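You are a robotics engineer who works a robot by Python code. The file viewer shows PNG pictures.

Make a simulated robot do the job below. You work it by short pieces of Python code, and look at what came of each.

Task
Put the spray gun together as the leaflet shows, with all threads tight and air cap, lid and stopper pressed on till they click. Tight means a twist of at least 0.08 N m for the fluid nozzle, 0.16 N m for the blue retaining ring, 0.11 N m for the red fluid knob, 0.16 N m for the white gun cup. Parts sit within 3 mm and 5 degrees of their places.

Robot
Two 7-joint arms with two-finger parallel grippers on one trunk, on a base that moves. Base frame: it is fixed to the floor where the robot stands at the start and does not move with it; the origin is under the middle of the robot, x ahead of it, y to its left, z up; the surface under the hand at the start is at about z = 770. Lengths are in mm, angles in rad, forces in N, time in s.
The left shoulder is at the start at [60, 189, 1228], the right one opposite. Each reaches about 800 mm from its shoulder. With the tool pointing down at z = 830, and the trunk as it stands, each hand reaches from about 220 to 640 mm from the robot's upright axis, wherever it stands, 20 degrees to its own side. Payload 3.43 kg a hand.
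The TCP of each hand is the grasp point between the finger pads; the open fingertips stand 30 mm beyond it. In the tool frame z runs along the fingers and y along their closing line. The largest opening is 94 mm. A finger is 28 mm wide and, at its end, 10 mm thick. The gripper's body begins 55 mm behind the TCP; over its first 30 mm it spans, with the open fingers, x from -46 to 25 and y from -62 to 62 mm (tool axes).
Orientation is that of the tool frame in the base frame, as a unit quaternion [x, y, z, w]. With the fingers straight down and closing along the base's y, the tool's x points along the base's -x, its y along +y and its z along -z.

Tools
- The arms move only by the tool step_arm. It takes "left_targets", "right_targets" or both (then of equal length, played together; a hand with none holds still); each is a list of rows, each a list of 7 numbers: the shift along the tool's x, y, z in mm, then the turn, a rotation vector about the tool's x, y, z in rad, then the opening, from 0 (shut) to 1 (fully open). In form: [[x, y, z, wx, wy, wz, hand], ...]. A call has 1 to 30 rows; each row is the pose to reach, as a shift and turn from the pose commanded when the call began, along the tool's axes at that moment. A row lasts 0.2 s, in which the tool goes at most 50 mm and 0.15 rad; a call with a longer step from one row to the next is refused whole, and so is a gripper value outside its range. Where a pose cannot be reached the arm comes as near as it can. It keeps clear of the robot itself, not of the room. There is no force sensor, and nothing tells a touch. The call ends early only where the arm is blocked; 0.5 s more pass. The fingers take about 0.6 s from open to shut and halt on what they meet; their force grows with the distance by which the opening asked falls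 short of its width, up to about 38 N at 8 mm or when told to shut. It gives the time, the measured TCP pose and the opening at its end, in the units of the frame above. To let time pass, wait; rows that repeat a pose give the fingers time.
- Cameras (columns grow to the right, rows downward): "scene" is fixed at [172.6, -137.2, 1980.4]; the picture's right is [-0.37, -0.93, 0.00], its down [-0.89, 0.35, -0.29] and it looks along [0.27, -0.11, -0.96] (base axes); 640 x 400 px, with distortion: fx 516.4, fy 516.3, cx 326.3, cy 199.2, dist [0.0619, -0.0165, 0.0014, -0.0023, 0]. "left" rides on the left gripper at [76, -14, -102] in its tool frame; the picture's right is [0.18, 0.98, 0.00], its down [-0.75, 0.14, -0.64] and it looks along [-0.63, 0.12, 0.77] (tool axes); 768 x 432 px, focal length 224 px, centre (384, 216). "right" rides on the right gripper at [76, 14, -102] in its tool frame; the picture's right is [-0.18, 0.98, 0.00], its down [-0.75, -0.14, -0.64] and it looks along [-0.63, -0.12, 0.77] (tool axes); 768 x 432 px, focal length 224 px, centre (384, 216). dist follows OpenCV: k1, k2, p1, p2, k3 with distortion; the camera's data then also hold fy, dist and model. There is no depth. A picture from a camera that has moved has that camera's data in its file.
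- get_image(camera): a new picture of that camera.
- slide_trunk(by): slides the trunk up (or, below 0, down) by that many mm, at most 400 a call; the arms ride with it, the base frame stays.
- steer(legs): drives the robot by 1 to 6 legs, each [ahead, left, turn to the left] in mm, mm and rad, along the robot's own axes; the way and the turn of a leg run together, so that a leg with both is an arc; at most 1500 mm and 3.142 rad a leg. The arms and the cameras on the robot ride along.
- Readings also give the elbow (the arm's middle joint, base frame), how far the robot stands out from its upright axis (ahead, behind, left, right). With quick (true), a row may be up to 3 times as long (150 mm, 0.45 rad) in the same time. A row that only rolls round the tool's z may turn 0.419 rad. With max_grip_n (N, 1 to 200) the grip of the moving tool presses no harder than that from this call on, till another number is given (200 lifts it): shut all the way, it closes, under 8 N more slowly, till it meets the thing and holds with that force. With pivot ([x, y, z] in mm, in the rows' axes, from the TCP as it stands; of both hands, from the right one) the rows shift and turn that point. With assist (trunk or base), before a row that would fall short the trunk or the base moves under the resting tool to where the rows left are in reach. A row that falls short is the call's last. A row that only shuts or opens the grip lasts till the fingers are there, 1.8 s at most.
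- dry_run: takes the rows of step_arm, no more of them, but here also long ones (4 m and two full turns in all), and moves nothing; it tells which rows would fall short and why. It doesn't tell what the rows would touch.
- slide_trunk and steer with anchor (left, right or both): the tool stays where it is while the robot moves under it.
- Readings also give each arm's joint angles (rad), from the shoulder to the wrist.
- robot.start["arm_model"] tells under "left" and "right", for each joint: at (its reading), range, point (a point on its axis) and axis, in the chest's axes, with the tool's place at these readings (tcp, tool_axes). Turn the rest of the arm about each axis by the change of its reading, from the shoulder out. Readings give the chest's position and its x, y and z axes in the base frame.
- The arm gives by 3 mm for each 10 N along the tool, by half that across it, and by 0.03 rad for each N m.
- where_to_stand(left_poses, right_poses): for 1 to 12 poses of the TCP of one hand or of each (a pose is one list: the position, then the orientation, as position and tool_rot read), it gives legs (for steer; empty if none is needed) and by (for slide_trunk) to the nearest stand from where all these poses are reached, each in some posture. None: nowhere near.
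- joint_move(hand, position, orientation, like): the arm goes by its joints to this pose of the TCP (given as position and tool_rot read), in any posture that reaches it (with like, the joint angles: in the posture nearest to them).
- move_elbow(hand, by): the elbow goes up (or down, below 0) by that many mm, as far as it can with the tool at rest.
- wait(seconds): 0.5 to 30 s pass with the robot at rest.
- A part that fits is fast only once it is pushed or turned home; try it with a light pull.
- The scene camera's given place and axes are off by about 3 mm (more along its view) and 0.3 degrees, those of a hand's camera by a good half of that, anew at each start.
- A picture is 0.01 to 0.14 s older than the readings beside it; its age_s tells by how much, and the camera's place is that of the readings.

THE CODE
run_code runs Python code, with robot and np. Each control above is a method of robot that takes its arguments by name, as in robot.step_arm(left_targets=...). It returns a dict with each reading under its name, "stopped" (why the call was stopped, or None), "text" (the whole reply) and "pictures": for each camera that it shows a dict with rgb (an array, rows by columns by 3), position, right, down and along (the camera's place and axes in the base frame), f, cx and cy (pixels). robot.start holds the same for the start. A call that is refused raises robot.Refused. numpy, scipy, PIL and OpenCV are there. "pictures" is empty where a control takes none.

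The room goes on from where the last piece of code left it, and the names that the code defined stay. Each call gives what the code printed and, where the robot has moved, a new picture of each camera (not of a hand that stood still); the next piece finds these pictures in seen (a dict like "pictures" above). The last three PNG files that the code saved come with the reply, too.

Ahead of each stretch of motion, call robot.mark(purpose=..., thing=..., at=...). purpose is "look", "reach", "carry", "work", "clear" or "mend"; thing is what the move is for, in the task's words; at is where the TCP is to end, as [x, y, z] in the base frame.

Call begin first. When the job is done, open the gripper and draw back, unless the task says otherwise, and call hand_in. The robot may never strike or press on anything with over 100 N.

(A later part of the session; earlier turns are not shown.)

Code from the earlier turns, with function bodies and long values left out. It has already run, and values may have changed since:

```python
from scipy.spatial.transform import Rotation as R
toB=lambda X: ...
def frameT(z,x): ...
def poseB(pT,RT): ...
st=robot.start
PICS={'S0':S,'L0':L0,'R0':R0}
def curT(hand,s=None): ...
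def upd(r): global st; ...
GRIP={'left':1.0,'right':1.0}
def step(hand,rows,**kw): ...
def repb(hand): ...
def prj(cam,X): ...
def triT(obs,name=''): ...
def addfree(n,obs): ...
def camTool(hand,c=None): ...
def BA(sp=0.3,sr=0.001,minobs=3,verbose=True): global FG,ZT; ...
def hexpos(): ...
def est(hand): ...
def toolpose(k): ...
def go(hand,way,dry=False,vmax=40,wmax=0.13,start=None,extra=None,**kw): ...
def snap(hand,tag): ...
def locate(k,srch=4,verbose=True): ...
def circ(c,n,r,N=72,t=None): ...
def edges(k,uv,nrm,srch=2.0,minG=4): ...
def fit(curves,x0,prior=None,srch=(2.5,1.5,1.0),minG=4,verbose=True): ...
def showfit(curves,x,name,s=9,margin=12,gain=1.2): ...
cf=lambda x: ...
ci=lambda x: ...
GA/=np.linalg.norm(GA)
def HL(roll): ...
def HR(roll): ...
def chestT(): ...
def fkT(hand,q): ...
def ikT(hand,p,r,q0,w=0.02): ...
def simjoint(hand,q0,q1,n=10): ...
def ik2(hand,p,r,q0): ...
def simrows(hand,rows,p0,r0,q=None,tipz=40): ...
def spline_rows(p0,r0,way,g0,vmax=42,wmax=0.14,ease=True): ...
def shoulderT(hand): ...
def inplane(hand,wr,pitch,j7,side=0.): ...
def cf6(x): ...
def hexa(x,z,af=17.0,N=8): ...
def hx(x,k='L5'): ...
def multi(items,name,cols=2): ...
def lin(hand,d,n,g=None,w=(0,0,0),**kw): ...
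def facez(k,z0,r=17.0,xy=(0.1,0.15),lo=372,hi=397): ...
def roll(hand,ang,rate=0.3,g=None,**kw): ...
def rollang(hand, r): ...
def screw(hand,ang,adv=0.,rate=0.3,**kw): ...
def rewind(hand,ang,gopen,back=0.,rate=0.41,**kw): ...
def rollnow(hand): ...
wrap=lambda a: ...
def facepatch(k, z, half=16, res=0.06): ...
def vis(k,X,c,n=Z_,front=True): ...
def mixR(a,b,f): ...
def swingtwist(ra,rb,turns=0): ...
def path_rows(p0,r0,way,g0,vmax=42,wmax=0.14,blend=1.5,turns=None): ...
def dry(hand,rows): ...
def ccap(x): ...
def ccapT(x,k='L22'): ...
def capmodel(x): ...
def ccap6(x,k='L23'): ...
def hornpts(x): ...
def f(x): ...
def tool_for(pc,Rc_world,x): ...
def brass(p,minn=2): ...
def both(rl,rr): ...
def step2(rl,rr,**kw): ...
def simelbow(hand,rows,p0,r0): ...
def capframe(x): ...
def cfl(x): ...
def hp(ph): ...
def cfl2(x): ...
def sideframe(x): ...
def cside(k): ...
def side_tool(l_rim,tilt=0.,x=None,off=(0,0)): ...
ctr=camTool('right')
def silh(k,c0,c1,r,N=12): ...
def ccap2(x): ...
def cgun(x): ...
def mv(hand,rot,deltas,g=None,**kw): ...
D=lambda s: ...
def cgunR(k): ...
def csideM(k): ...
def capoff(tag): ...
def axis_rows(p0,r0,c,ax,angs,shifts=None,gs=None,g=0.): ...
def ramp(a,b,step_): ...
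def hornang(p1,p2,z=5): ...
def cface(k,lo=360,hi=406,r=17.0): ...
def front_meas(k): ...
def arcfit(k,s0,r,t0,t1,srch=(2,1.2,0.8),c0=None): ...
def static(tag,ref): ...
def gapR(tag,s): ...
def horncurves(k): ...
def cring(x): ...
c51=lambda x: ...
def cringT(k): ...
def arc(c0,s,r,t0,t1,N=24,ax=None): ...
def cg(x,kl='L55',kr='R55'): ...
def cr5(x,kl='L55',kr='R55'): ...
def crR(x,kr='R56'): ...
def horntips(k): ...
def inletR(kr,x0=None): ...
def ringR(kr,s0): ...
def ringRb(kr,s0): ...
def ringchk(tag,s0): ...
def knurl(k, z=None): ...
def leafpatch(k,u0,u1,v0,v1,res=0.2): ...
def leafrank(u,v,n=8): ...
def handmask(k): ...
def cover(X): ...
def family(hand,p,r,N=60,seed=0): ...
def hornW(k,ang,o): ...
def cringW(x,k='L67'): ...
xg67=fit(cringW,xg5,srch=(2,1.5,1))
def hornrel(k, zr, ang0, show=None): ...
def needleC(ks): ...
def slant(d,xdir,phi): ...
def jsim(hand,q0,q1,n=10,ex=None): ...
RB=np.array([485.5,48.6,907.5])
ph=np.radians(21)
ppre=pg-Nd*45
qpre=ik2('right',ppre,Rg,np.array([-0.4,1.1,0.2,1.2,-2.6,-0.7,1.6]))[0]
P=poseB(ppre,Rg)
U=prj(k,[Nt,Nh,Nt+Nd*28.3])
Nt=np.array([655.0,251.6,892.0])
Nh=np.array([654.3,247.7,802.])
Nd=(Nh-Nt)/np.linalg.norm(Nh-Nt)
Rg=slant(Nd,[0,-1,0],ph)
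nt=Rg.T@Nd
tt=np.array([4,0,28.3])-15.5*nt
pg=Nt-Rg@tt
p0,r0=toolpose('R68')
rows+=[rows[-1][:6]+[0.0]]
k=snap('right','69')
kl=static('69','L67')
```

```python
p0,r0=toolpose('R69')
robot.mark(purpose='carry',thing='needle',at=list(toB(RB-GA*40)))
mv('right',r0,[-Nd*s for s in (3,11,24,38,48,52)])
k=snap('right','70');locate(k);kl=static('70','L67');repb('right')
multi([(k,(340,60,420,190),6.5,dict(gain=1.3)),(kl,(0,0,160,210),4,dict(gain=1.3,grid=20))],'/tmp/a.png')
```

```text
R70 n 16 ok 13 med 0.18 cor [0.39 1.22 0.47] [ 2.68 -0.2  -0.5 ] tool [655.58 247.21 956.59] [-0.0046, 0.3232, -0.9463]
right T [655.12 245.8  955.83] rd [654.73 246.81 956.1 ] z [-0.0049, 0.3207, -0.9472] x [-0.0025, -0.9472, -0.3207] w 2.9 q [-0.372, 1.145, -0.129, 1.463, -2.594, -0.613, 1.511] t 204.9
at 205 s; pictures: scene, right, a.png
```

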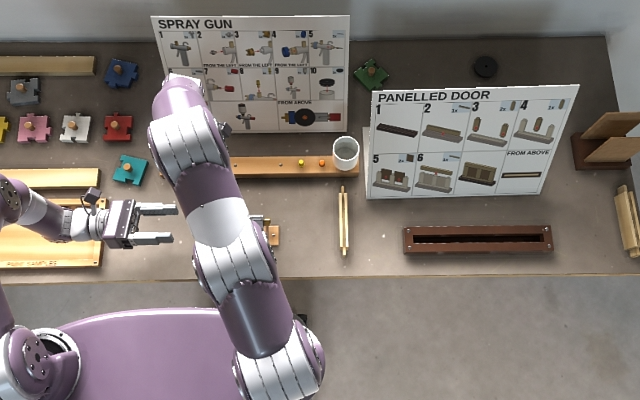

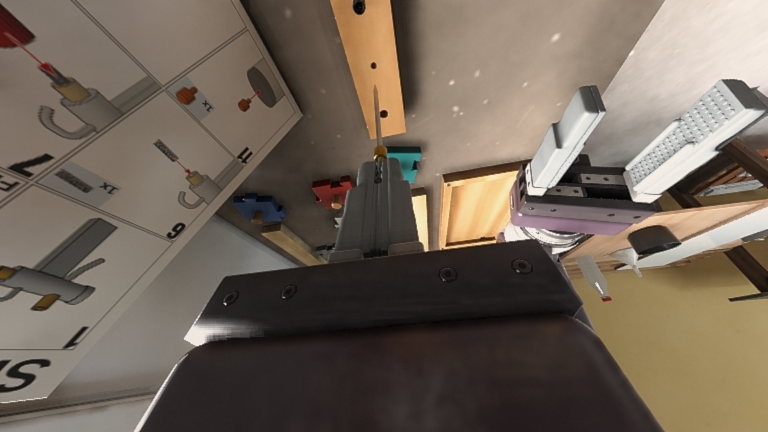

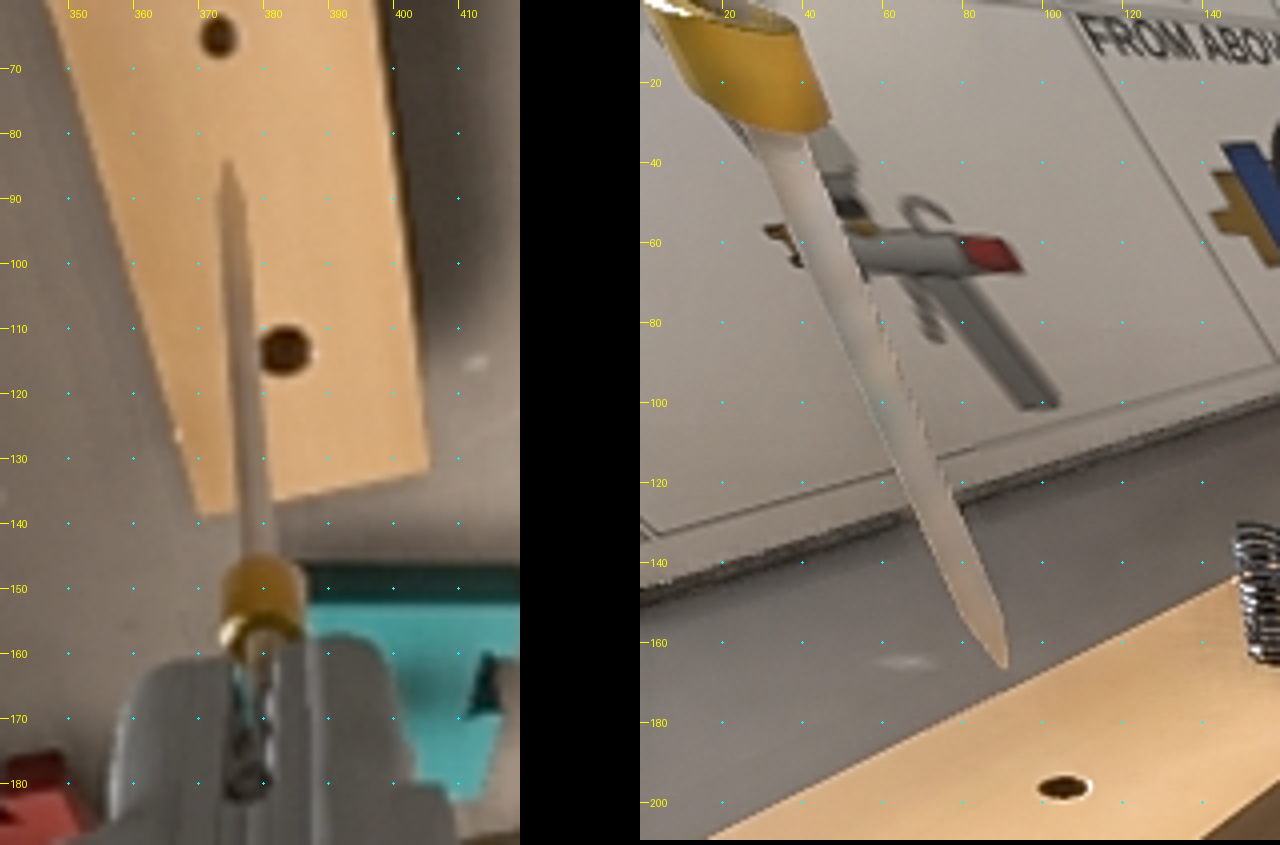

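```python
tipW=triT([('R70',374.5,84),('L70',90.8,166.7)],'tip')
p0,r0=toolpose('R70')
def ndlW(x,kr='R70',kl='L70'):
    tip=np.array(x[:3]);c=np.array(x[3:6]);d=(tip-c)/np.linalg.norm(tip-c);out=[]
    for k in (kr,kl):
        out+=[(k,None,X) for X in silh(k,c+d*16,tip-d*11,1.9,20)]+[(k,None,X) for X in silh(k,c+d*2,c+d*7,4.5,6)]
        X=circ(c+d*8.5,d,4.5,36);out.append((k,None,X,vis(k,X,c+d*8.5,d)))
    X=circ(c,d,4.5,36);out.append((kr,None,X,vis(kr,X,c,d)))
    return out
c0=Nt+Nd*28.3+(toolpose('R70')[0]-toolpose('R69')[0])+[0.6,0,0]
xn2=fit(ndlW,np.r_[tipW,c0],prior=[1,1,0.05,2,2,2],srch=(2.5,1.5,1),minG=3)
showfit(ndlW,xn2,'/tmp/a.png',s=6)
tipT=r0.T@(xn2[:3]-p0);colT=r0.T@(xn2[3:6]-p0);ndT=(tipT-colT)/np.linalg.norm(tipT-colT)
print('tip',tipT,'collar',colT,'dir',np.round(ndT,4).tolist(),'len',np.linalg.norm(tipT-colT),'angle',np.degrees(np.arctan2(ndT[0],ndT[2])),'tail',colT-28.3*ndT)
```

```text
tip [654.54 248.97 828.92] res [ 0.01 -0.01 -0.01 -0.  ]
fit [654.61 249.05 828.92 655.08 252.92 915.04] n [19, 20, 6, 6, 18, 20, 16, 6, 6, 15, 18] rms px 0.34 sd [0.08 0.09 0.05 0.05 0.05 0.06]
tip [ 39.53   0.29 121.41] collar [ 8.02  0.28 41.17] dir [0.3655, 0.0001, 0.9308] len 86.21128344989224 angle 21.438745034858705 tail [-2.32  0.28 14.82]
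at 205 s; pictures: a.png
```

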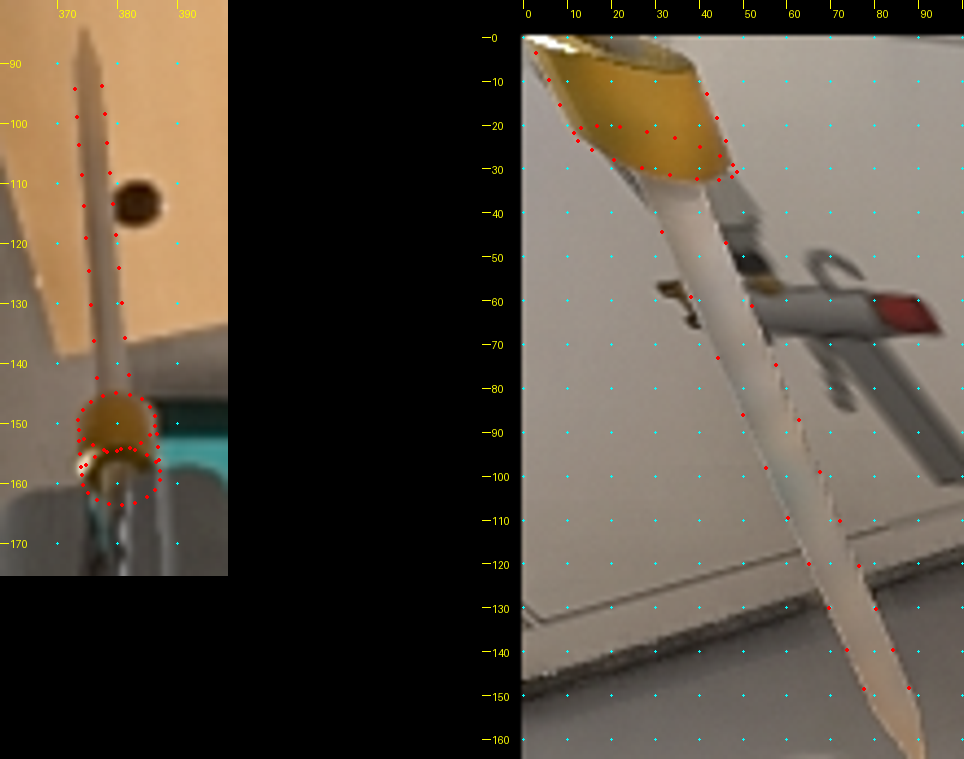

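```python
phN=np.arctan2(ndT[0],ndT[2]);RB=np.array([485.5,49.6,907.5])
Ri=slant(GA,[-1,0,0],phN);pin=RB-GA*30-Ri@tipT
# obstacles as point clouds, hand as point cloud
def boxpts(lo,hi,s=8):
    g=[np.linspace(a,b,max(2,int((b-a)/s)+1)) for a,b in zip(lo,hi)];P=np.stack(np.meshgrid(*g,indexing='ij'),-1).reshape(-1,3)
    return P[((np.abs(P-lo)<1e-6)|(np.abs(P-hi)<1e-6)).any(1)]
def cylpts(c0,c1,r,s=6):
    c0=np.array(c0,float);c1=np.array(c1,float);n=c1-c0;N=max(2,int(np.linalg.norm(n)/s)+1)
    return np.vstack([circ(c0+n*f,n,r,max(6,int(6.3*r/s))) for f in np.linspace(0,1,N)]+[circ(c,n,r*0.5,8) for c in (c0,c1)]+[c0[None],c1[None]])
def planepts(o,u,v,s=10):
    U,V=np.meshgrid(np.linspace(0,1,int(np.linalg.norm(u)/s)+2),np.linspace(0,1,int(np.linalg.norm(v)/s)+2));return np.array(o)+U.reshape(-1,1)*u+V.reshape(-1,1)*v
from scipy.spatial import cKDTree
OB=dict(gun=np.vstack([cylpts([485,64,907.5],[484,150,908],15),cylpts([484,155,908],[484,193,908],21),cylpts([484.6,126,920],[484.6,126,946],8.6),boxpts([482,62,920],[488,96,946],4),boxpts([472,66,832],[498,130,895])]),
 boss=cylpts([485.5,49,907.5],[485.5,64,907.5],8.5,3),stand=boxpts([455,40,772],[515,130,832]),rack=boxpts([631,-145,772],[675,320,802]),spring=cylpts([654,197,802],[654,197,833],4.6,3),
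 filt=cylpts([655,-12,802],[655,-12,828],6,3),stop=cylpts([656,-62,802],[656,-62,818],7,3),cup=cylpts([656,-113,810],[656,-113,902],30),stile=boxpts([440,-115,772],[600,-95,816]),jig=boxpts([435,-570,772],[505,-230,805]),
 leafS=planepts([750,-128,772],np.array([0,428,0]),np.array([152,0,270])),leafD=np.vstack([planepts([579,-585,772],np.array([0,430,0]),np.array([158,0,270])),planepts([579,-585,774],np.array([0,445,0]),np.array([200,0,0]))]),
 table=planepts([388,-810,772],np.array([0,1930,0]),np.array([632,0,0]),14),wall=planepts([1020,-810,772],np.array([0,1930,0]),np.array([0,0,700]),20))
def handpts(hand,g):
    w=47*g;sg=1 if hand=='right' else -1
    P=[boxpts([-14,w,-55],[14,w+14,8],7),boxpts([-14,-w-14,-55],[14,-w,8],7),boxpts([-14,w,8],[14,w+10,29],5),boxpts([-14,-w-10,8],[14,-w,29],5),boxpts([-46,-62,-135],[27,62,-55],10),cylpts([0,0,-135],[0,0,-240],45,10),boxpts([55,sg*14-24,-138],[104,sg*14+24,-82],10)]
    return np.vstack(P)
def armpts(hand,q):
    pts=fkT(hand,q)[2];return np.vstack([cylpts(pts[3],pts[5],52,15),cylpts(pts[2],pts[3],65,18)])
TREE={k:cKDTree(v) for k,v in OB.items()}
def clear(hand,p,r,g,load=None,q=None,skip=()):
    P=handpts(hand,g)
    if load is not None: P=np.vstack([P,load])
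    P=P@r.T+p
    if q is not None: P=np.vstack([P,armpts(hand,q)])
    d={k:t.query(P,distance_upper_bound=150)[0].min() for k,t in TREE.items() if k not in skip}
    return sorted([(round(float(v)),k) for k,v in d.items() if v<150])[:3]
def otherhand(hand):
    p,r=curT(hand);TREE['other']=cKDTree(np.vstack([handpts(hand,GRIP[hand])@r.T+p,armpts(hand,np.array(st[hand+'_joint angles']))]))
def jcheck(hand,q0,q1,g,load=None,n=12,skip=()):
    for f in np.linspace(0,1,n+1):
        q=np.array(q0)+(np.array(q1)-q0)*f;p,r,pts=fkT(hand,q);print(round(f,2),np.round(p),clear(hand,p,r,g,load,q,skip))
def rcheck(hand,rows,p0,r0,load=None,skip=(),q=None,g=None):
    q=np.array(st[hand+'_joint angles']) if q is None else q
    for i,w in enumerate(rows):
        p=p0+r0@w[:3];r=r0@R.from_rotvec(w[3:6]).as_matrix();q,e1,e2=ik2(hand,p,r,q)
        print(i,np.round(p),np.round(q,2),'' if e1<1 and e2<0.01 else ('ERR',round(e1,1),round(e2,2)),clear(hand,p,r,max(w[6],0 if g is None else g),load,q,skip))
    return q
otherhand('left')
loadN=np.array([tipT-ndT*s for s in range(0,110,5)])
qin=ik2('right',pin,Ri,np.array([0.95,1.53,0.0,1.4,-2.15,-1.6,1.62]))[0];print(pin,qin)
jcheck('right',np.array(st['right_joint angles']),qin,0.03,loadN)
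way=[(np.array([640,215,1000.]),mixR(r0,Ri,0.1),0),(np.array([570,20,1020.]),mixR(r0,Ri,0.55),0),(pin+[0,-8,25],mixR(r0,Ri,0.95),0),(pin,Ri,0,15)]
rows=path_rows(p0,r0,way,0.,vmax=42,wmax=0.14,blend=2.5)
rcheck('right',rows,p0,r0,loadN)
```

```text
[ 479.18 -107.91  906.73] [ 0.97  1.62  0.01  1.46 -2.16 -1.6   1.62]
0.0 [652. 248. 960.] [(31, 'rack'), (48, 'spring'), (61, 'table')]
0.08 [647. 199. 939.] [(12, 'rack'), (19, 'spring'), (42, 'table')]
0.17 [637. 154. 922.] [(26, 'rack'), (28, 'table'), (47, 'spring')]
0.25 [623. 114. 909.] [(21, 'table'), (46, 'rack'), (62, 'stand')]
0.33 [607.  78. 899.] [(18, 'table'), (36, 'stand'), (65, 'rack')]
0.42 [589.  47. 892.] [(13, 'stand'), (21, 'table'), (30, 'cup')]
0.5 [572.  20. 888.] [(2, 'stand'), (13, 'cup'), (28, 'gun')]
0.58 [555.  -4. 887.] [(2, 'cup'), (3, 'stand'), (10, 'gun')]
0.67 [538. -26. 888.] [(0, 'stand'), (1, 'gun'), (17, 'cup')]
0.75 [523. -47. 891.] [(4, 'gun'), (13, 'stand'), (33, 'stile')]
0.83 [508. -67. 895.] [(13, 'gun'), (32, 'boss'), (33, 'stand')]
0.92 [494. -87. 901.] [(17, 'boss'), (26, 'gun'), (39, 'stile')]
1.0 [ 479. -108.  907.] [(29, 'boss'), (39, 'jig'), (44, 'gun')]
0 [654. 243. 962.] [-0.35  1.14 -0.13  1.46 -2.56 -0.63  1.49]  [(33, 'rack'), (46, 'spring'), (63, 'table')]
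1 [648. 230. 978.] [-0.31  1.1  -0.13  1.52 -2.49 -0.67  1.44]  [(45, 'spring'), (49, 'rack'), (79, 'table')]
2 [638. 208. 995.] [-0.24  1.04 -0.13  1.61 -2.36 -0.72  1.37]  [(54, 'spring'), (68, 'rack'), (98, 'table')]
3 [ 628.  182. 1003.] [-0.15  1.   -0.12  1.7  -2.24 -0.77  1.28]  [(66, 'spring'), (83, 'rack'), (95, 'other')]
4 [ 618.  154. 1006.] [-0.06  0.99 -0.12  1.77 -2.15 -0.82  1.2 ]  [(79, 'spring'), (89, 'other'), (91, 'gun')]
5 [ 608.  126. 1009.] [ 0.04  1.   -0.12  1.82 -2.1  -0.9   1.16]  [(76, 'gun'), (89, 'other'), (96, 'spring')]
6 [ 598.   98. 1012.] [ 0.14  1.01 -0.12  1.84 -2.08 -0.99  1.16]  [(61, 'gun'), (96, 'other'), (99, 'stand')]
7 [ 588.   70. 1015.] [ 0.24  1.04 -0.12  1.85 -2.1  -1.09  1.19]  [(50, 'gun'), (98, 'stand'), (101, 'boss')]
8 [ 578.   42. 1017.] [ 0.33  1.07 -0.12  1.84 -2.12 -1.19  1.23]  [(46, 'gun'), (83, 'boss'), (104, 'stand')]
9 [ 566.   16. 1013.] [ 0.43  1.12 -0.12  1.83 -2.14 -1.26  1.26]  [(38, 'gun'), (67, 'boss'), (95, 'leafD')]
10 [ 552.   -7. 1002.] [ 0.52  1.18 -0.12  1.83 -2.14 -1.31  1.28]  [(31, 'gun'), (50, 'boss'), (88, 'cup')]
11 [537. -29. 988.] [ 0.61  1.25 -0.11  1.82 -2.14 -1.35  1.3 ]  [(22, 'gun'), (34, 'boss'), (74, 'cup')]
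12 [523. -51. 974.] [ 0.7   1.33 -0.11  1.78 -2.15 -1.4   1.34]  [(14, 'gun'), (20, 'boss'), (66, 'cup')]
13 [508. -73. 960.] [ 0.79  1.41 -0.11  1.73 -2.17 -1.46  1.4 ]  [(13, 'gun'), (14, 'boss'), (79, 'cup')]
14 [493. -94. 945.] [ 0.88  1.5  -0.11  1.66 -2.19 -1.52  1.48]  [(20, 'boss'), (31, 'gun'), (78, 'stile')]
15 [ 484. -108.  931.] [ 0.94  1.58 -0.11  1.59 -2.2  -1.57  1.55]  [(30, 'boss'), (43, 'gun'), (68, 'stile')]
16 [ 479. -111.  918.] [ 0.97  1.64 -0.11  1.55 -2.19 -1.6   1.59]  [(33, 'boss'), (46, 'gun'), (53, 'jig')]
17 [ 479. -109.  910.] [ 0.97  1.67 -0.11  1.53 -2.17 -1.6   1.61]  [(30, 'boss'), (43, 'jig'), (45, 'gun')]
18 [ 479. -108.  907.] [ 0.97  1.68 -0.11  1.52 -2.16 -1.6   1.61]  [(29, 'boss'), (39, 'jig'), (44, 'gun')]
at 205 s; pictures: none, as the robot has not moved
```

```python
def tipway(way,tipT_,p0,r0,sub=4):
    out=[];pp=p0+r0@tipT_;rr=r0
    for w in way:
        for f in np.linspace(0,1,sub+1)[1:]:
            r=mixR(rr,w[1],f);out.append((pp+(np.array(w[0])-pp)*f-r@tipT_,r,*w[2:]))
        pp=np.array(w[0],float);rr=w[1]
    return out
tip_in=RB-GA*30
way=tipway([([648,205,885],mixR(r0,Ri,0.12),0),([575,20,925],mixR(r0,Ri,0.68),0),(tip_in+[12,-14,5],mixR(r0,Ri,0.96),0),(tip_in,Ri,0,14)],tipT,p0,r0)
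rows=path_rows(p0,r0,way,0.,vmax=42,wmax=0.135,blend=2.5)
rcheck('right',rows,p0,r0,loadN);dry('right',rows)
```

```text
0 [657. 241. 962.] [-0.35  1.15 -0.13  1.45 -2.57 -0.64  1.49]  [(32, 'rack'), (43, 'spring'), (63, 'table')]
1 [659. 223. 977.] [-0.29  1.12 -0.13  1.47 -2.53 -0.7   1.46]  [(35, 'spring'), (48, 'rack'), (78, 'table')]
2 [663. 194. 997.] [-0.2   1.08 -0.13  1.49 -2.46 -0.79  1.42]  [(40, 'spring'), (69, 'rack'), (99, 'table')]
3 [ 664.  162. 1008.] [-0.11  1.07 -0.13  1.5  -2.4  -0.89  1.39]  [(53, 'spring'), (83, 'rack'), (114, 'table')]
4 [ 662.  130. 1009.] [-0.01  1.09 -0.13  1.5  -2.35 -0.97  1.37]  [(65, 'spring'), (90, 'rack'), (119, 'table')]
5 [ 659.   99. 1008.] [ 0.08  1.12 -0.13  1.49 -2.31 -1.06  1.36]  [(80, 'spring'), (94, 'rack'), (121, 'cup')]
6 [ 654.   67. 1006.] [ 0.17  1.16 -0.13  1.47 -2.28 -1.15  1.36]  [(95, 'leafD'), (99, 'rack'), (99, 'spring')]
7 [ 648.   36. 1002.] [ 0.26  1.2  -0.13  1.45 -2.26 -1.24  1.38]  [(62, 'leafD'), (93, 'cup'), (105, 'rack')]
8 [641.   6. 998.] [ 0.35  1.25 -0.13  1.41 -2.25 -1.32  1.41]  [(41, 'leafD'), (73, 'cup'), (102, 'gun')]
9 [632. -24. 992.] [ 0.44  1.31 -0.13  1.37 -2.24 -1.41  1.45]  [(18, 'leafD'), (59, 'cup'), (94, 'gun')]
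10 [622. -53. 987.] [ 0.52  1.37 -0.13  1.33 -2.23 -1.49  1.5 ]  [(14, 'leafD'), (46, 'cup'), (87, 'gun')]
11 [609. -78. 979.] [ 0.6   1.42 -0.13  1.29 -2.22 -1.55  1.55]  [(16, 'leafD'), (42, 'cup'), (84, 'gun')]
12 [591. -96. 969.] [ 0.67  1.47 -0.13  1.3  -2.21 -1.6   1.58]  [(24, 'leafD'), (44, 'cup'), (76, 'boss')]
13 [ 569. -105.  956.] [ 0.73  1.52 -0.12  1.34 -2.19 -1.61  1.6 ]  [(38, 'leafD'), (46, 'cup'), (63, 'boss')]
14 [ 545. -112.  942.] [ 0.8   1.56 -0.12  1.38 -2.18 -1.62  1.61]  [(52, 'boss'), (54, 'leafD'), (60, 'gun')]
15 [ 520. -117.  929.] [ 0.87  1.61 -0.12  1.42 -2.17 -1.63  1.62]  [(44, 'boss'), (57, 'gun'), (68, 'jig')]
16 [ 500. -118.  919.] [ 0.92  1.64 -0.11  1.46 -2.17 -1.62  1.63]  [(40, 'boss'), (54, 'gun'), (54, 'jig')]
17 [ 487. -114.  911.] [ 0.96  1.67 -0.11  1.49 -2.17 -1.61  1.62]  [(35, 'boss'), (46, 'jig'), (49, 'gun')]
18 [ 481. -109.  908.] [ 0.97  1.68 -0.11  1.52 -2.16 -1.6   1.61]  [(31, 'boss'), (41, 'jig'), (45, 'gun')]
19 [ 479. -108.  907.] [ 0.97  1.68 -0.11  1.52 -2.16 -1.6   1.61]  [(29, 'boss'), (39, 'jig'), (44, 'gun')]
20 rows: every row is in reach
at 205 s; pictures: scene
```

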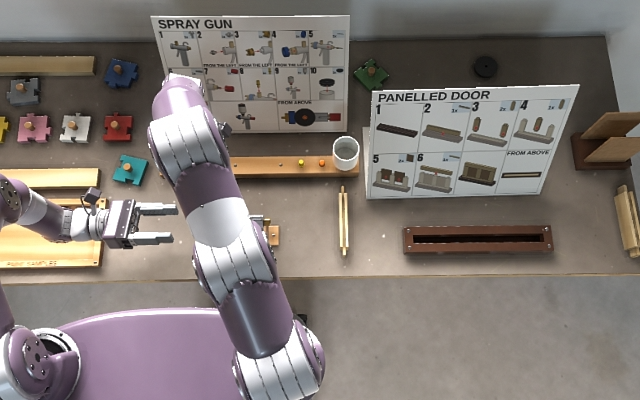

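```python
way=tipway([([640,205,885],mixR(r0,Ri,0.12),0),([540,25,920],mixR(r0,Ri,0.66),0),(tip_in+[8,-12,4],mixR(r0,Ri,0.95),0),(tip_in,Ri,0,14)],tipT,p0,r0)
rows=path_rows(p0,r0,way,0.,vmax=42,wmax=0.135,blend=2.5)
rcheck('right',rows,p0,r0,loadN);dry('right',rows)
```

```text
0 [656. 241. 962.] [-0.35  1.15 -0.13  1.45 -2.57 -0.64  1.49]  [(32, 'rack'), (43, 'spring'), (62, 'table')]
1 [656. 224. 976.] [-0.3   1.11 -0.13  1.48 -2.52 -0.69  1.45]  [(35, 'spring'), (47, 'rack'), (77, 'table')]
2 [656. 195. 996.] [-0.21  1.07 -0.13  1.52 -2.45 -0.77  1.41]  [(41, 'spring'), (68, 'rack'), (99, 'table')]
3 [ 654.  164. 1007.] [-0.11  1.05 -0.13  1.56 -2.38 -0.85  1.36]  [(54, 'spring'), (83, 'rack'), (113, 'table')]
4 [ 649.  132. 1009.] [-0.02  1.06 -0.13  1.58 -2.33 -0.93  1.33]  [(68, 'spring'), (89, 'rack'), (118, 'gun')]
5 [ 642.  101. 1007.] [ 0.08  1.08 -0.13  1.59 -2.29 -1.01  1.31]  [(85, 'spring'), (95, 'rack'), (106, 'gun')]
6 [ 635.   70. 1004.] [ 0.17  1.11 -0.13  1.59 -2.26 -1.1   1.3 ]  [(97, 'gun'), (102, 'rack'), (104, 'spring')]
7 [ 626.   39. 1001.] [ 0.27  1.15 -0.13  1.58 -2.25 -1.18  1.3 ]  [(77, 'leafD'), (88, 'gun'), (96, 'cup')]
8 [615.   9. 996.] [ 0.36  1.2  -0.12  1.56 -2.25 -1.26  1.32]  [(61, 'leafD'), (73, 'cup'), (76, 'gun')]
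9 [604. -21. 991.] [ 0.45  1.25 -0.12  1.53 -2.25 -1.34  1.35]  [(42, 'leafD'), (58, 'cup'), (65, 'gun')]
10 [591. -49. 985.] [ 0.54  1.3  -0.12  1.5  -2.25 -1.41  1.39]  [(41, 'leafD'), (51, 'cup'), (55, 'gun')]
11 [577. -74. 977.] [ 0.62  1.36 -0.12  1.47 -2.25 -1.48  1.43]  [(43, 'leafD'), (52, 'boss'), (52, 'cup')]
12 [562. -91. 967.] [ 0.69  1.42 -0.12  1.45 -2.25 -1.53  1.47]  [(47, 'boss'), (48, 'leafD'), (50, 'cup')]
13 [ 547. -100.  955.] [ 0.75  1.48 -0.12  1.45 -2.23 -1.56  1.51]  [(42, 'boss'), (51, 'gun'), (53, 'cup')]
14 [ 530. -108.  942.] [ 0.81  1.53 -0.12  1.45 -2.21 -1.59  1.54]  [(39, 'boss'), (51, 'gun'), (66, 'leafD')]
15 [ 513. -114.  930.] [ 0.87  1.59 -0.12  1.46 -2.2  -1.61  1.58]  [(38, 'boss'), (52, 'gun'), (70, 'jig')]
16 [ 498. -116.  920.] [ 0.92  1.63 -0.11  1.48 -2.19 -1.61  1.6 ]  [(38, 'boss'), (52, 'gun'), (56, 'jig')]
17 [ 486. -113.  912.] [ 0.95  1.66 -0.11  1.5  -2.17 -1.61  1.61]  [(35, 'boss'), (47, 'jig'), (49, 'gun')]
18 [ 481. -109.  908.] [ 0.97  1.68 -0.11  1.52 -2.17 -1.6   1.61]  [(31, 'boss'), (41, 'jig'), (45, 'gun')]
19 [ 479. -108.  907.] [ 0.97  1.68 -0.11  1.52 -2.16 -1.6   1.61]  [(29, 'boss'), (39, 'jig'), (44, 'gun')]
20 rows: every row is in reach
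at 205 s; pictures: scene
```

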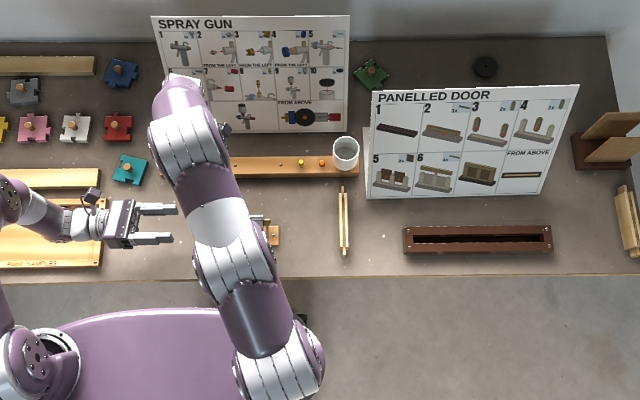

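```python
robot.mark(purpose='carry',thing='needle',at=list(toB(pin+GA*120)))
step('right',rows)
k=snap('right','71');locate(k);kl=static('71','L67');repb('right');print(pin,Ri[:,2])
p0,r0=toolpose(k)
U=np.vstack([prj(k,circ(RB,GA,5,12)),prj(ctr,[tipT,colT])]);print(U[-2:])
multi([(k,(335,35,425,175),6,dict(gain=1.3,pts=U)),(kl,(335,45,425,135),9,dict(gain=1.3,pts=prj(kl,[p0+r0@tipT,p0+r0@colT,RB])))],'/tmp/a.png')
```

```text
R71 n 5 ok 4 med 0.31 cor [0.36 0.65 0.52] [ 1.49 -0.74 -0.78] tool [ 480.24 -108.23  909.06] [0.3536, 0.9354, 0.0002]
right T [ 479.82 -108.81  908.36] rd [ 479.22 -108.16  908.1 ] z [0.3529, 0.9357, -0.0015] x [-0.9357, 0.3529, -0.0041] w 2.9 q [0.972, 1.555, 0.112, 1.421, -2.169, -1.599, 1.611] t 209.9
[ 479.18 -107.91  906.73] [0.36 0.93 0.  ]
[[374.44  84.1 ]
 [380.72 159.12]]
at 210 s; pictures: scene, right, a.png
```

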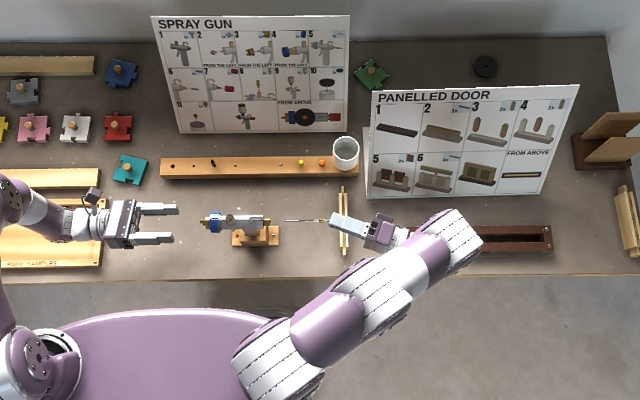

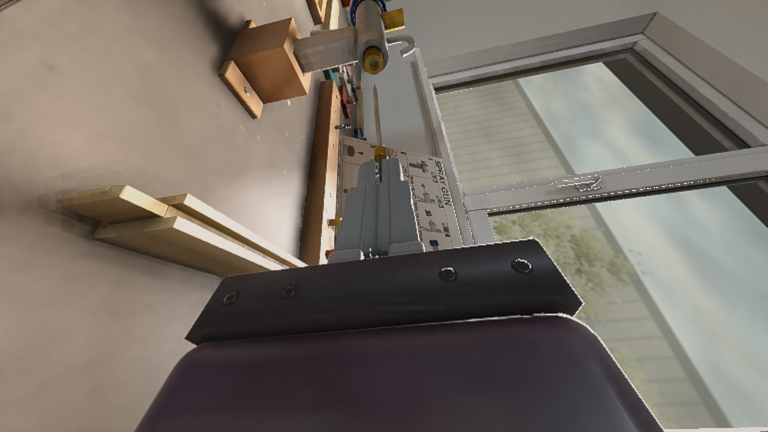

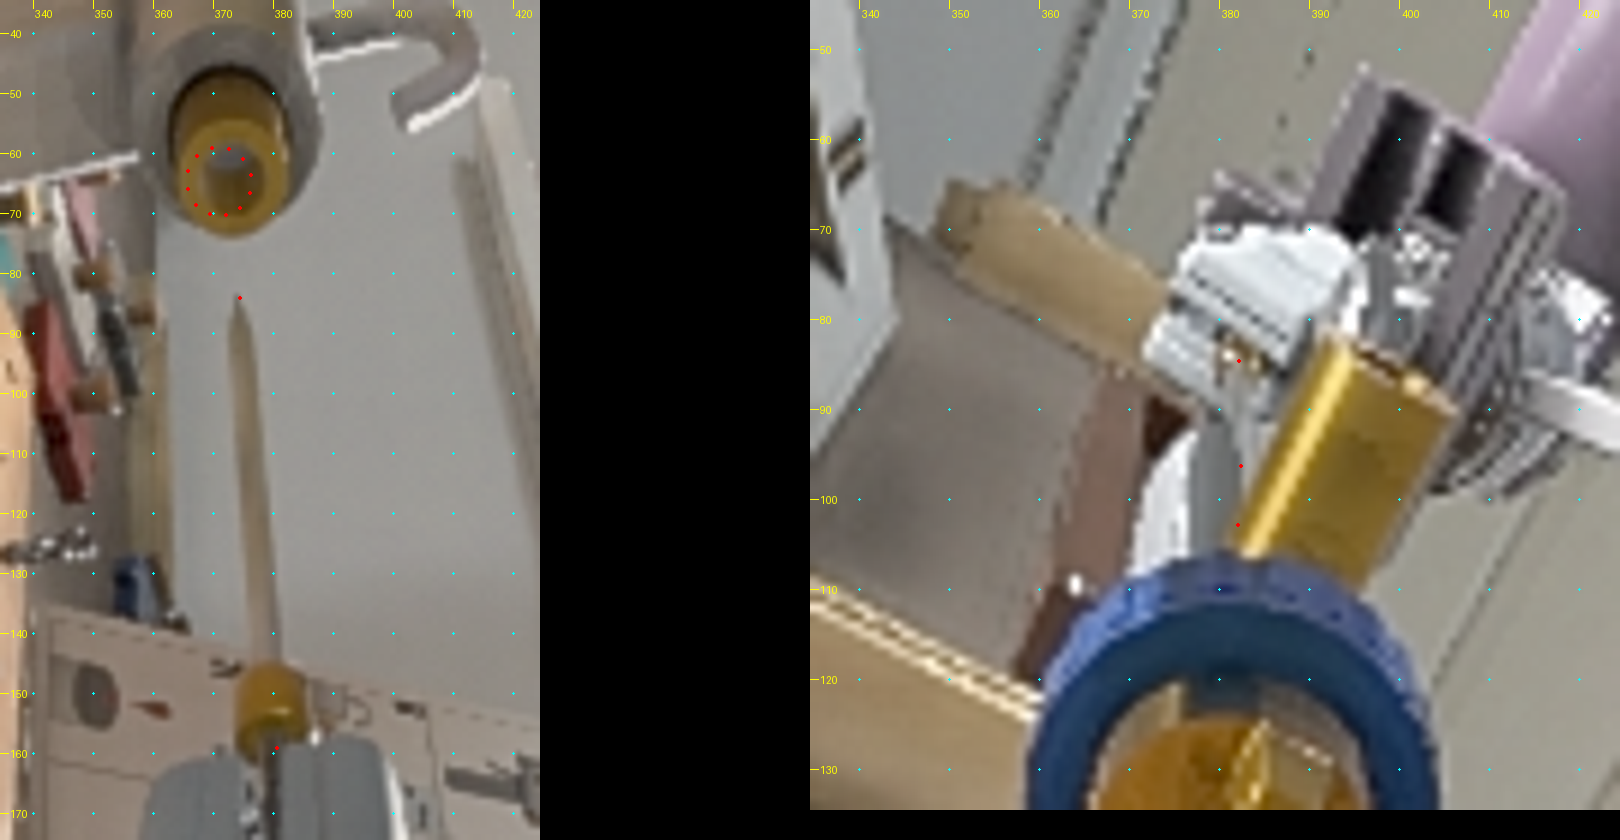

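```python
def bossC(k,ax=None):
    def c(x):
        a=GA if ax is None else ax;o=np.array(x[:3])
        X1=circ(o+a*x[3],a,15,60);X2=circ(o+a*x[3],a,8.6,40)
        u,v=prj(k,X1).T
        return [(k,None,circ(o,a,8.45,48)),(k,None,circ(o,a,5.0,32)),(k,None,X2,vis(k,X2,o+a*x[3],a))]+[(k,None,X) for X in silh(k,o+a*2,o+a*12,8.45,6)]+[(k,None,X1,(np.abs(u-u.mean())>8)&(v>v.mean()-3))]
    return c
xb=fit(bossC('R71'),[485.5,50.0,909.0,14.5],prior=[2,0.05,2,1],srch=(2,1.5,1),minG=3)
showfit(bossC('R71'),xb,'/tmp/a.png',s=14)
def ndlT(k):
    def c(x):
        tip=tipT+[x[0]*ndT[2],x[1],-x[0]*ndT[0]];cc=colT+[0,x[2],0];d=(tip-cc)/np.linalg.norm(tip-cc)
        out=[(k,ctr,X) for X in silh(ctr,cc+d*16,tip-d*11,1.9,24)]+[(k,ctr,X) for X in silh(ctr,cc+d*2,cc+d*7,4.5,6)]
        return out
    return c
for k in ('R70','R71'): xd=fit(ndlT(k),[0,0,0],prior=[0.01,2,2],srch=(2,1.5,1),minG=3)
p0,r0=toolpose('R71')
tip=p0+r0@(tipT+[0,xd[1],0]);col=p0+r0@(colT+[0,xd[2],0]);d=(tip-col)/np.linalg.norm(tip-col)
print('needle dir',np.round(d,4).tolist(),'tip',tip,'line at boss',tip+d*(50-tip[1])/d[1],'boss',xb[:3])
print('gun front',xg67)
S=dict(robot.get_image(camera='scene')['pictures']['scene'],hand='scene');PICS['S71']=S
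multi([('S71',(195,195,345,245),10,dict(gain=1.0,pts=prj('S71',[tip,col,xb[:3],xg67])))],'/tmp/b.png')
```

```text
fit [485.93  49.99 909.79  16.58] n [44, 32, 17, 6, 6, 23] rms px 0.34 sd [0.06 0.05 0.05 0.22]
fit [-0.    0.13 -0.2 ] n [24, 24, 6, 6] rms px 0.25 sd [0.01 0.09 0.07]
fit [-0.   -0.25 -0.33] n [24, 24, 6, 6] rms px 0.25 sd [0.01 0.09 0.08]
needle dir [-0.0127, 0.9999, -0.0004] tip [486.2   19.32 908.95] line at boss [485.81  50.   908.94] boss [485.93  49.99 909.79]
gun front [485.22 164.13 907.71]
at 210 s; pictures: a.png, b.png
```

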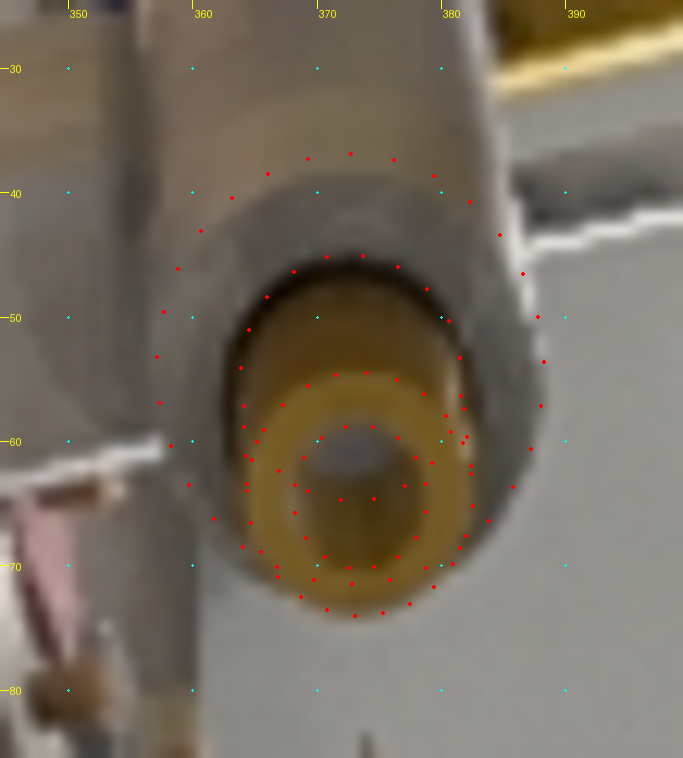

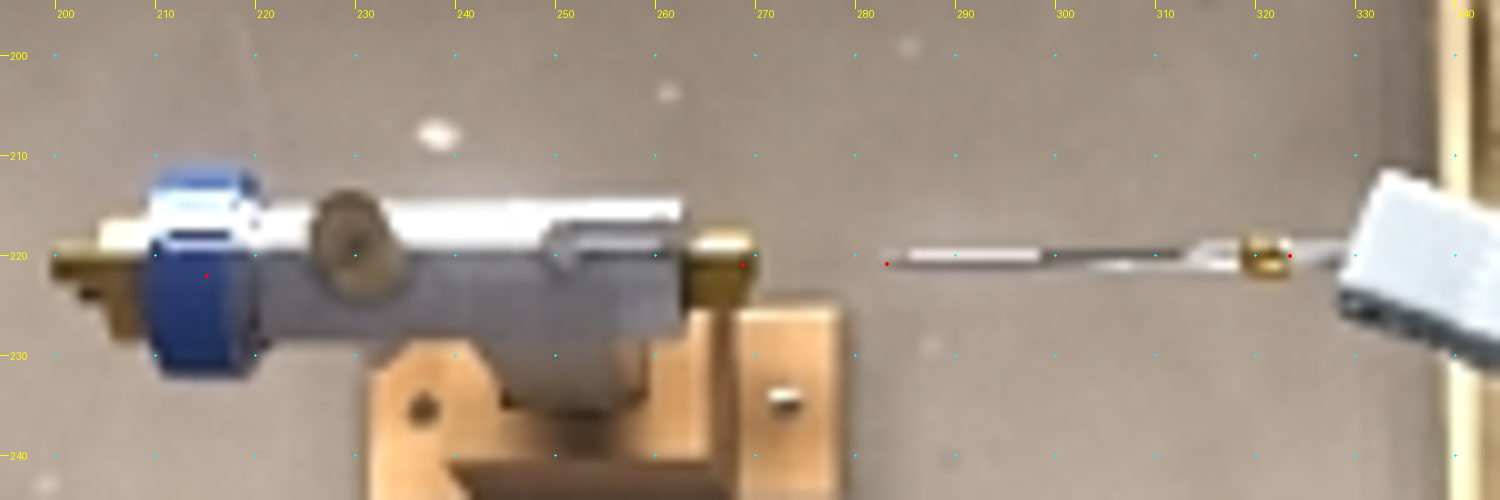

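```python
def gunC(k):
    def c(x):
        o=np.array(x[:3]);a=np.array([x[3],1,x[4]]);a/=np.linalg.norm(a)
        Xr=circ(o+a*105.2,a,21.3,90);u,v=prj(k,Xr).T
        Xh=circ(o+a*100.5,a,17,90);uh,vh=prj(k,Xh).T
        s=silh(k,o+a*18,o+a*95,15,24);up=s[0] if s[0][0,2]>s[1][0,2] else s[1];dn=s[1] if s[0][0,2]>s[1][0,2] else s[0]
        return [(k,None,circ(o,a,8.45,48)),(k,None,circ(o,a,5.0,32)),(k,None,Xr,(v>2)&(np.abs(u-u.mean())>14)),(k,None,up),(k,None,dn[16:])]
    return c
xg71=fit(gunC('R71'),[*xb[:3],-0.006,-0.005],prior=[2,0.05,2,0.003,0.03],srch=(2,1.5,1),minG=3)
print(np.round(xg71[3:],4).tolist())
multi([('R71',(340,0,410,80),11,dict(gain=1.4,pts=np.vstack([prj('R71',c[2])[::2] for c in gunC('R71')(xg71)])))],'/tmp/a.png')
```

```text
fit [485.94  49.98 909.73  -0.01  -0.01] n [43, 32, 31, 20, 8] rms px 0.33 sd [0.05 0.05 0.06 0.   0.  ]
[-0.0076, -0.0131]
at 210 s; pictures: a.png
```

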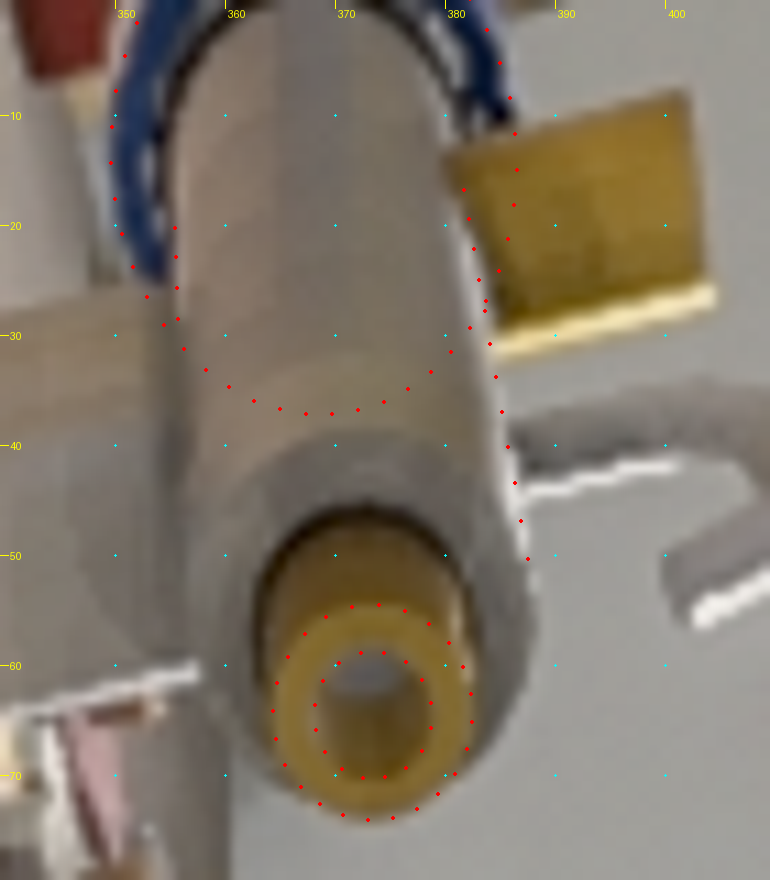

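```python
GA2=np.array([-0.0075,1,-0.012]);GA2/=np.linalg.norm(GA2);B71=xg71[:3]
tipT2=tipT+[0,-0.25,0];colT2=colT+[0,-0.33,0];ndT2=(tipT2-colT2)/np.linalg.norm(tipT2-colT2)
def align(r0,dT,dW):
    a=r0@dT;v=np.cross(a,dW);return R.from_rotvec(v/max(np.linalg.norm(v),1e-9)*np.arcsin(np.linalg.norm(v))).as_matrix()@r0
p0,r0=toolpose('R71');r1=align(r0,ndT2,GA2)
rows=path_rows(p0,r0,[(B71-GA2*14-r1@tipT2,r1,0,12),(B71+GA2*3-r1@tipT2,r1,0,9)],0.,blend=1.5)
print(np.round(rows,3))
step('right',rows)
k=snap('right','72');locate(k);repb('right');p0,r0=toolpose(k)
xg72=fit(gunC(k),[*xg71],prior=[2,0.05,2,0.003,0.03],srch=(2,1.5,1),minG=3);print(np.round(xg72[3:],4).tolist())
tip=p0+r0@tipT2;d=r0@ndT2;print('needle dir',np.round(d,4).tolist(),'tip',tip,'line at boss',tip+d*(50-tip[1])/d[1])
multi([(k,(340,30,410,120),10,dict(gain=1.4,pts=np.vstack([prj(k,c[2])[::3] for c in gunC(k)(xg72)]+[prj(ctr,tipT2)])))],'/tmp/a.png')
```

```text
[[ 1.45  0.53  3.34  0.   -0.   -0.    0.  ]
 [ 5.4   1.87 12.51  0.01 -0.   -0.    0.  ]
 [ 9.    2.38 21.38  0.01 -0.01 -0.    0.  ]
 [11.8   2.3  28.62  0.01 -0.01 -0.    0.  ]
 [12.8   2.27 31.19  0.01 -0.01 -0.    0.  ]]
R72 no specks
right T [477.81 -74.35 910.2 ] rd [477.4  -73.96 909.6 ] z [0.3601, 0.9328, -0.0109] x [-0.9329, 0.3601, -0.0055] w 2.9 q [0.922, 1.503, 0.169, 1.524, -2.108, -1.532, 1.518] t 211.2
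fit [484.76  49.97 908.23  -0.02  -0.02] n [40, 27, 40, 13, 8] rms px 0.34 sd [0.06 0.05 0.05 0.   0.  ]
[-0.0152, -0.0158]
needle dir [-0.0058, 0.9999, -0.0111] tip [484.66  53.14 908.7 ] line at boss [484.68  50.   908.73]
at 211 s; pictures: scene, right, a.png
```

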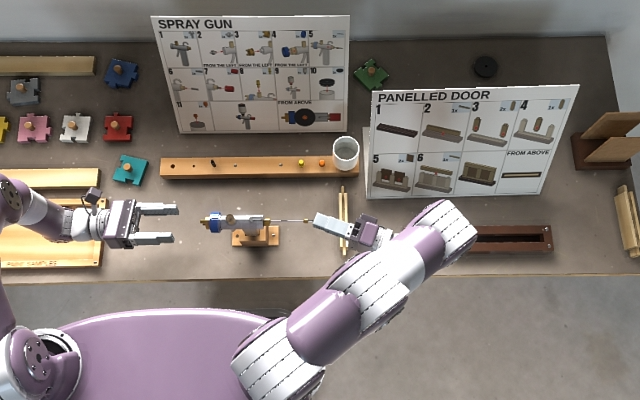

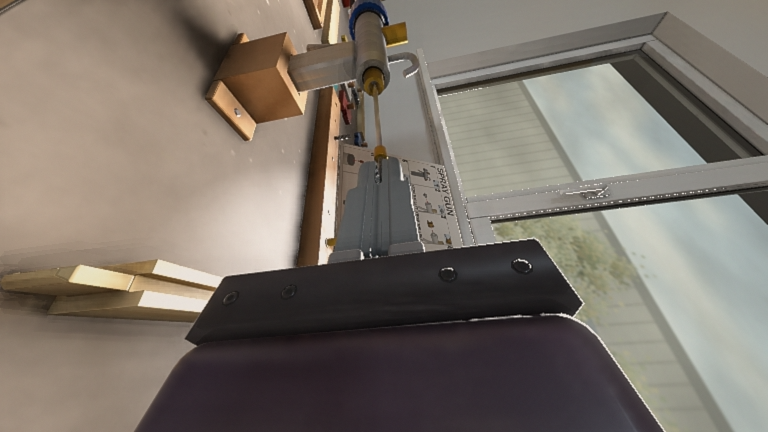

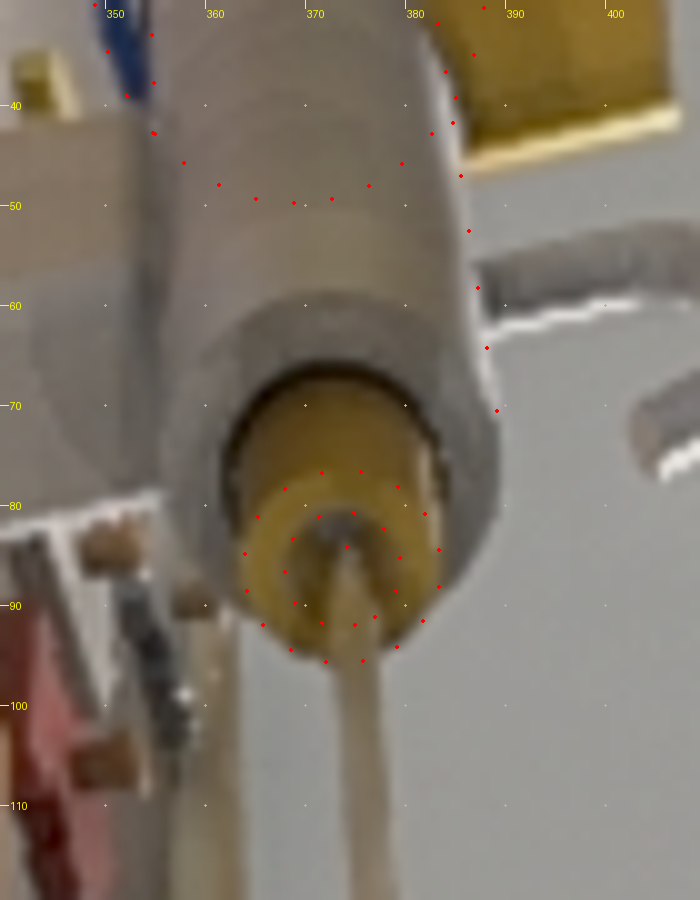

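```python
GA3=np.array([-0.008,1,-0.013]);GA3/=np.linalg.norm(GA3)
c=np.array([0.05,0,-0.4])
mv('right',r0,[c+GA3*s for s in (3,9,16,23,30,37,42,45)])
def ndlchk(tag,x0):
    k=snap('right',tag);locate(k);kl=static(tag,'L67');repb('right');p0,r0=toolpose(k)
    x=fit(gunC(k),[*x0],prior=[2,0.05,2,0.003,0.03],srch=(2.5,1.5,1),minG=3);print(np.round(x[3:],4).tolist())
    tip=p0+r0@tipT2;d=r0@ndT2;print('needle dir',np.round(d,4).tolist(),'tip',tip,'line at boss',tip+d*(50-tip[1])/d[1])
    multi([(k,(335,70,425,190),7,dict(gain=1.4,pts=np.vstack([prj(k,c[2])[::3] for c in gunC(k)(x)]+[prj(ctr,circ(colT2+ndT2*8.5,ndT2,4.5,12))]))),(kl,(345,60,425,170),7.5,dict(gain=1.3,pts=prj(kl,circ(xg67+GA*18.2,GA,14.25,12))))],'/tmp/a.png')
    return x
xg73=ndlchk('73',[485.3,50,908.8,-0.008,-0.013])
```

```text
R73 n 9 ok 8 med 0.22 cor [0.96 0.88 0.47] [ 0.09 -1.76  0.31] tool [478.84 -28.89 909.87] [0.3601, 0.9329, -0.0069]
right T [477.88 -29.81 909.21] rd [477.31 -30.   908.1 ] z [0.3604, 0.9328, -0.0077] x [-0.9328, 0.3604, -0.0064] w 2.9 q [0.827, 1.475, 0.232, 1.606, -2.009, -1.489, 1.41] t 213.4
fit [486.21  49.98 909.52  -0.02  -0.02] n [47, 30, 44, 23, 8] rms px 0.4 sd [0.07 0.06 0.05 0.   0.  ]
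[-0.0186, -0.0161]
needle dir [-0.0058, 0.9999, -0.0084] tip [485.69  98.61 908.75] line at boss [485.97  50.   909.16]
at 213 s; pictures: scene, right, a.png
```

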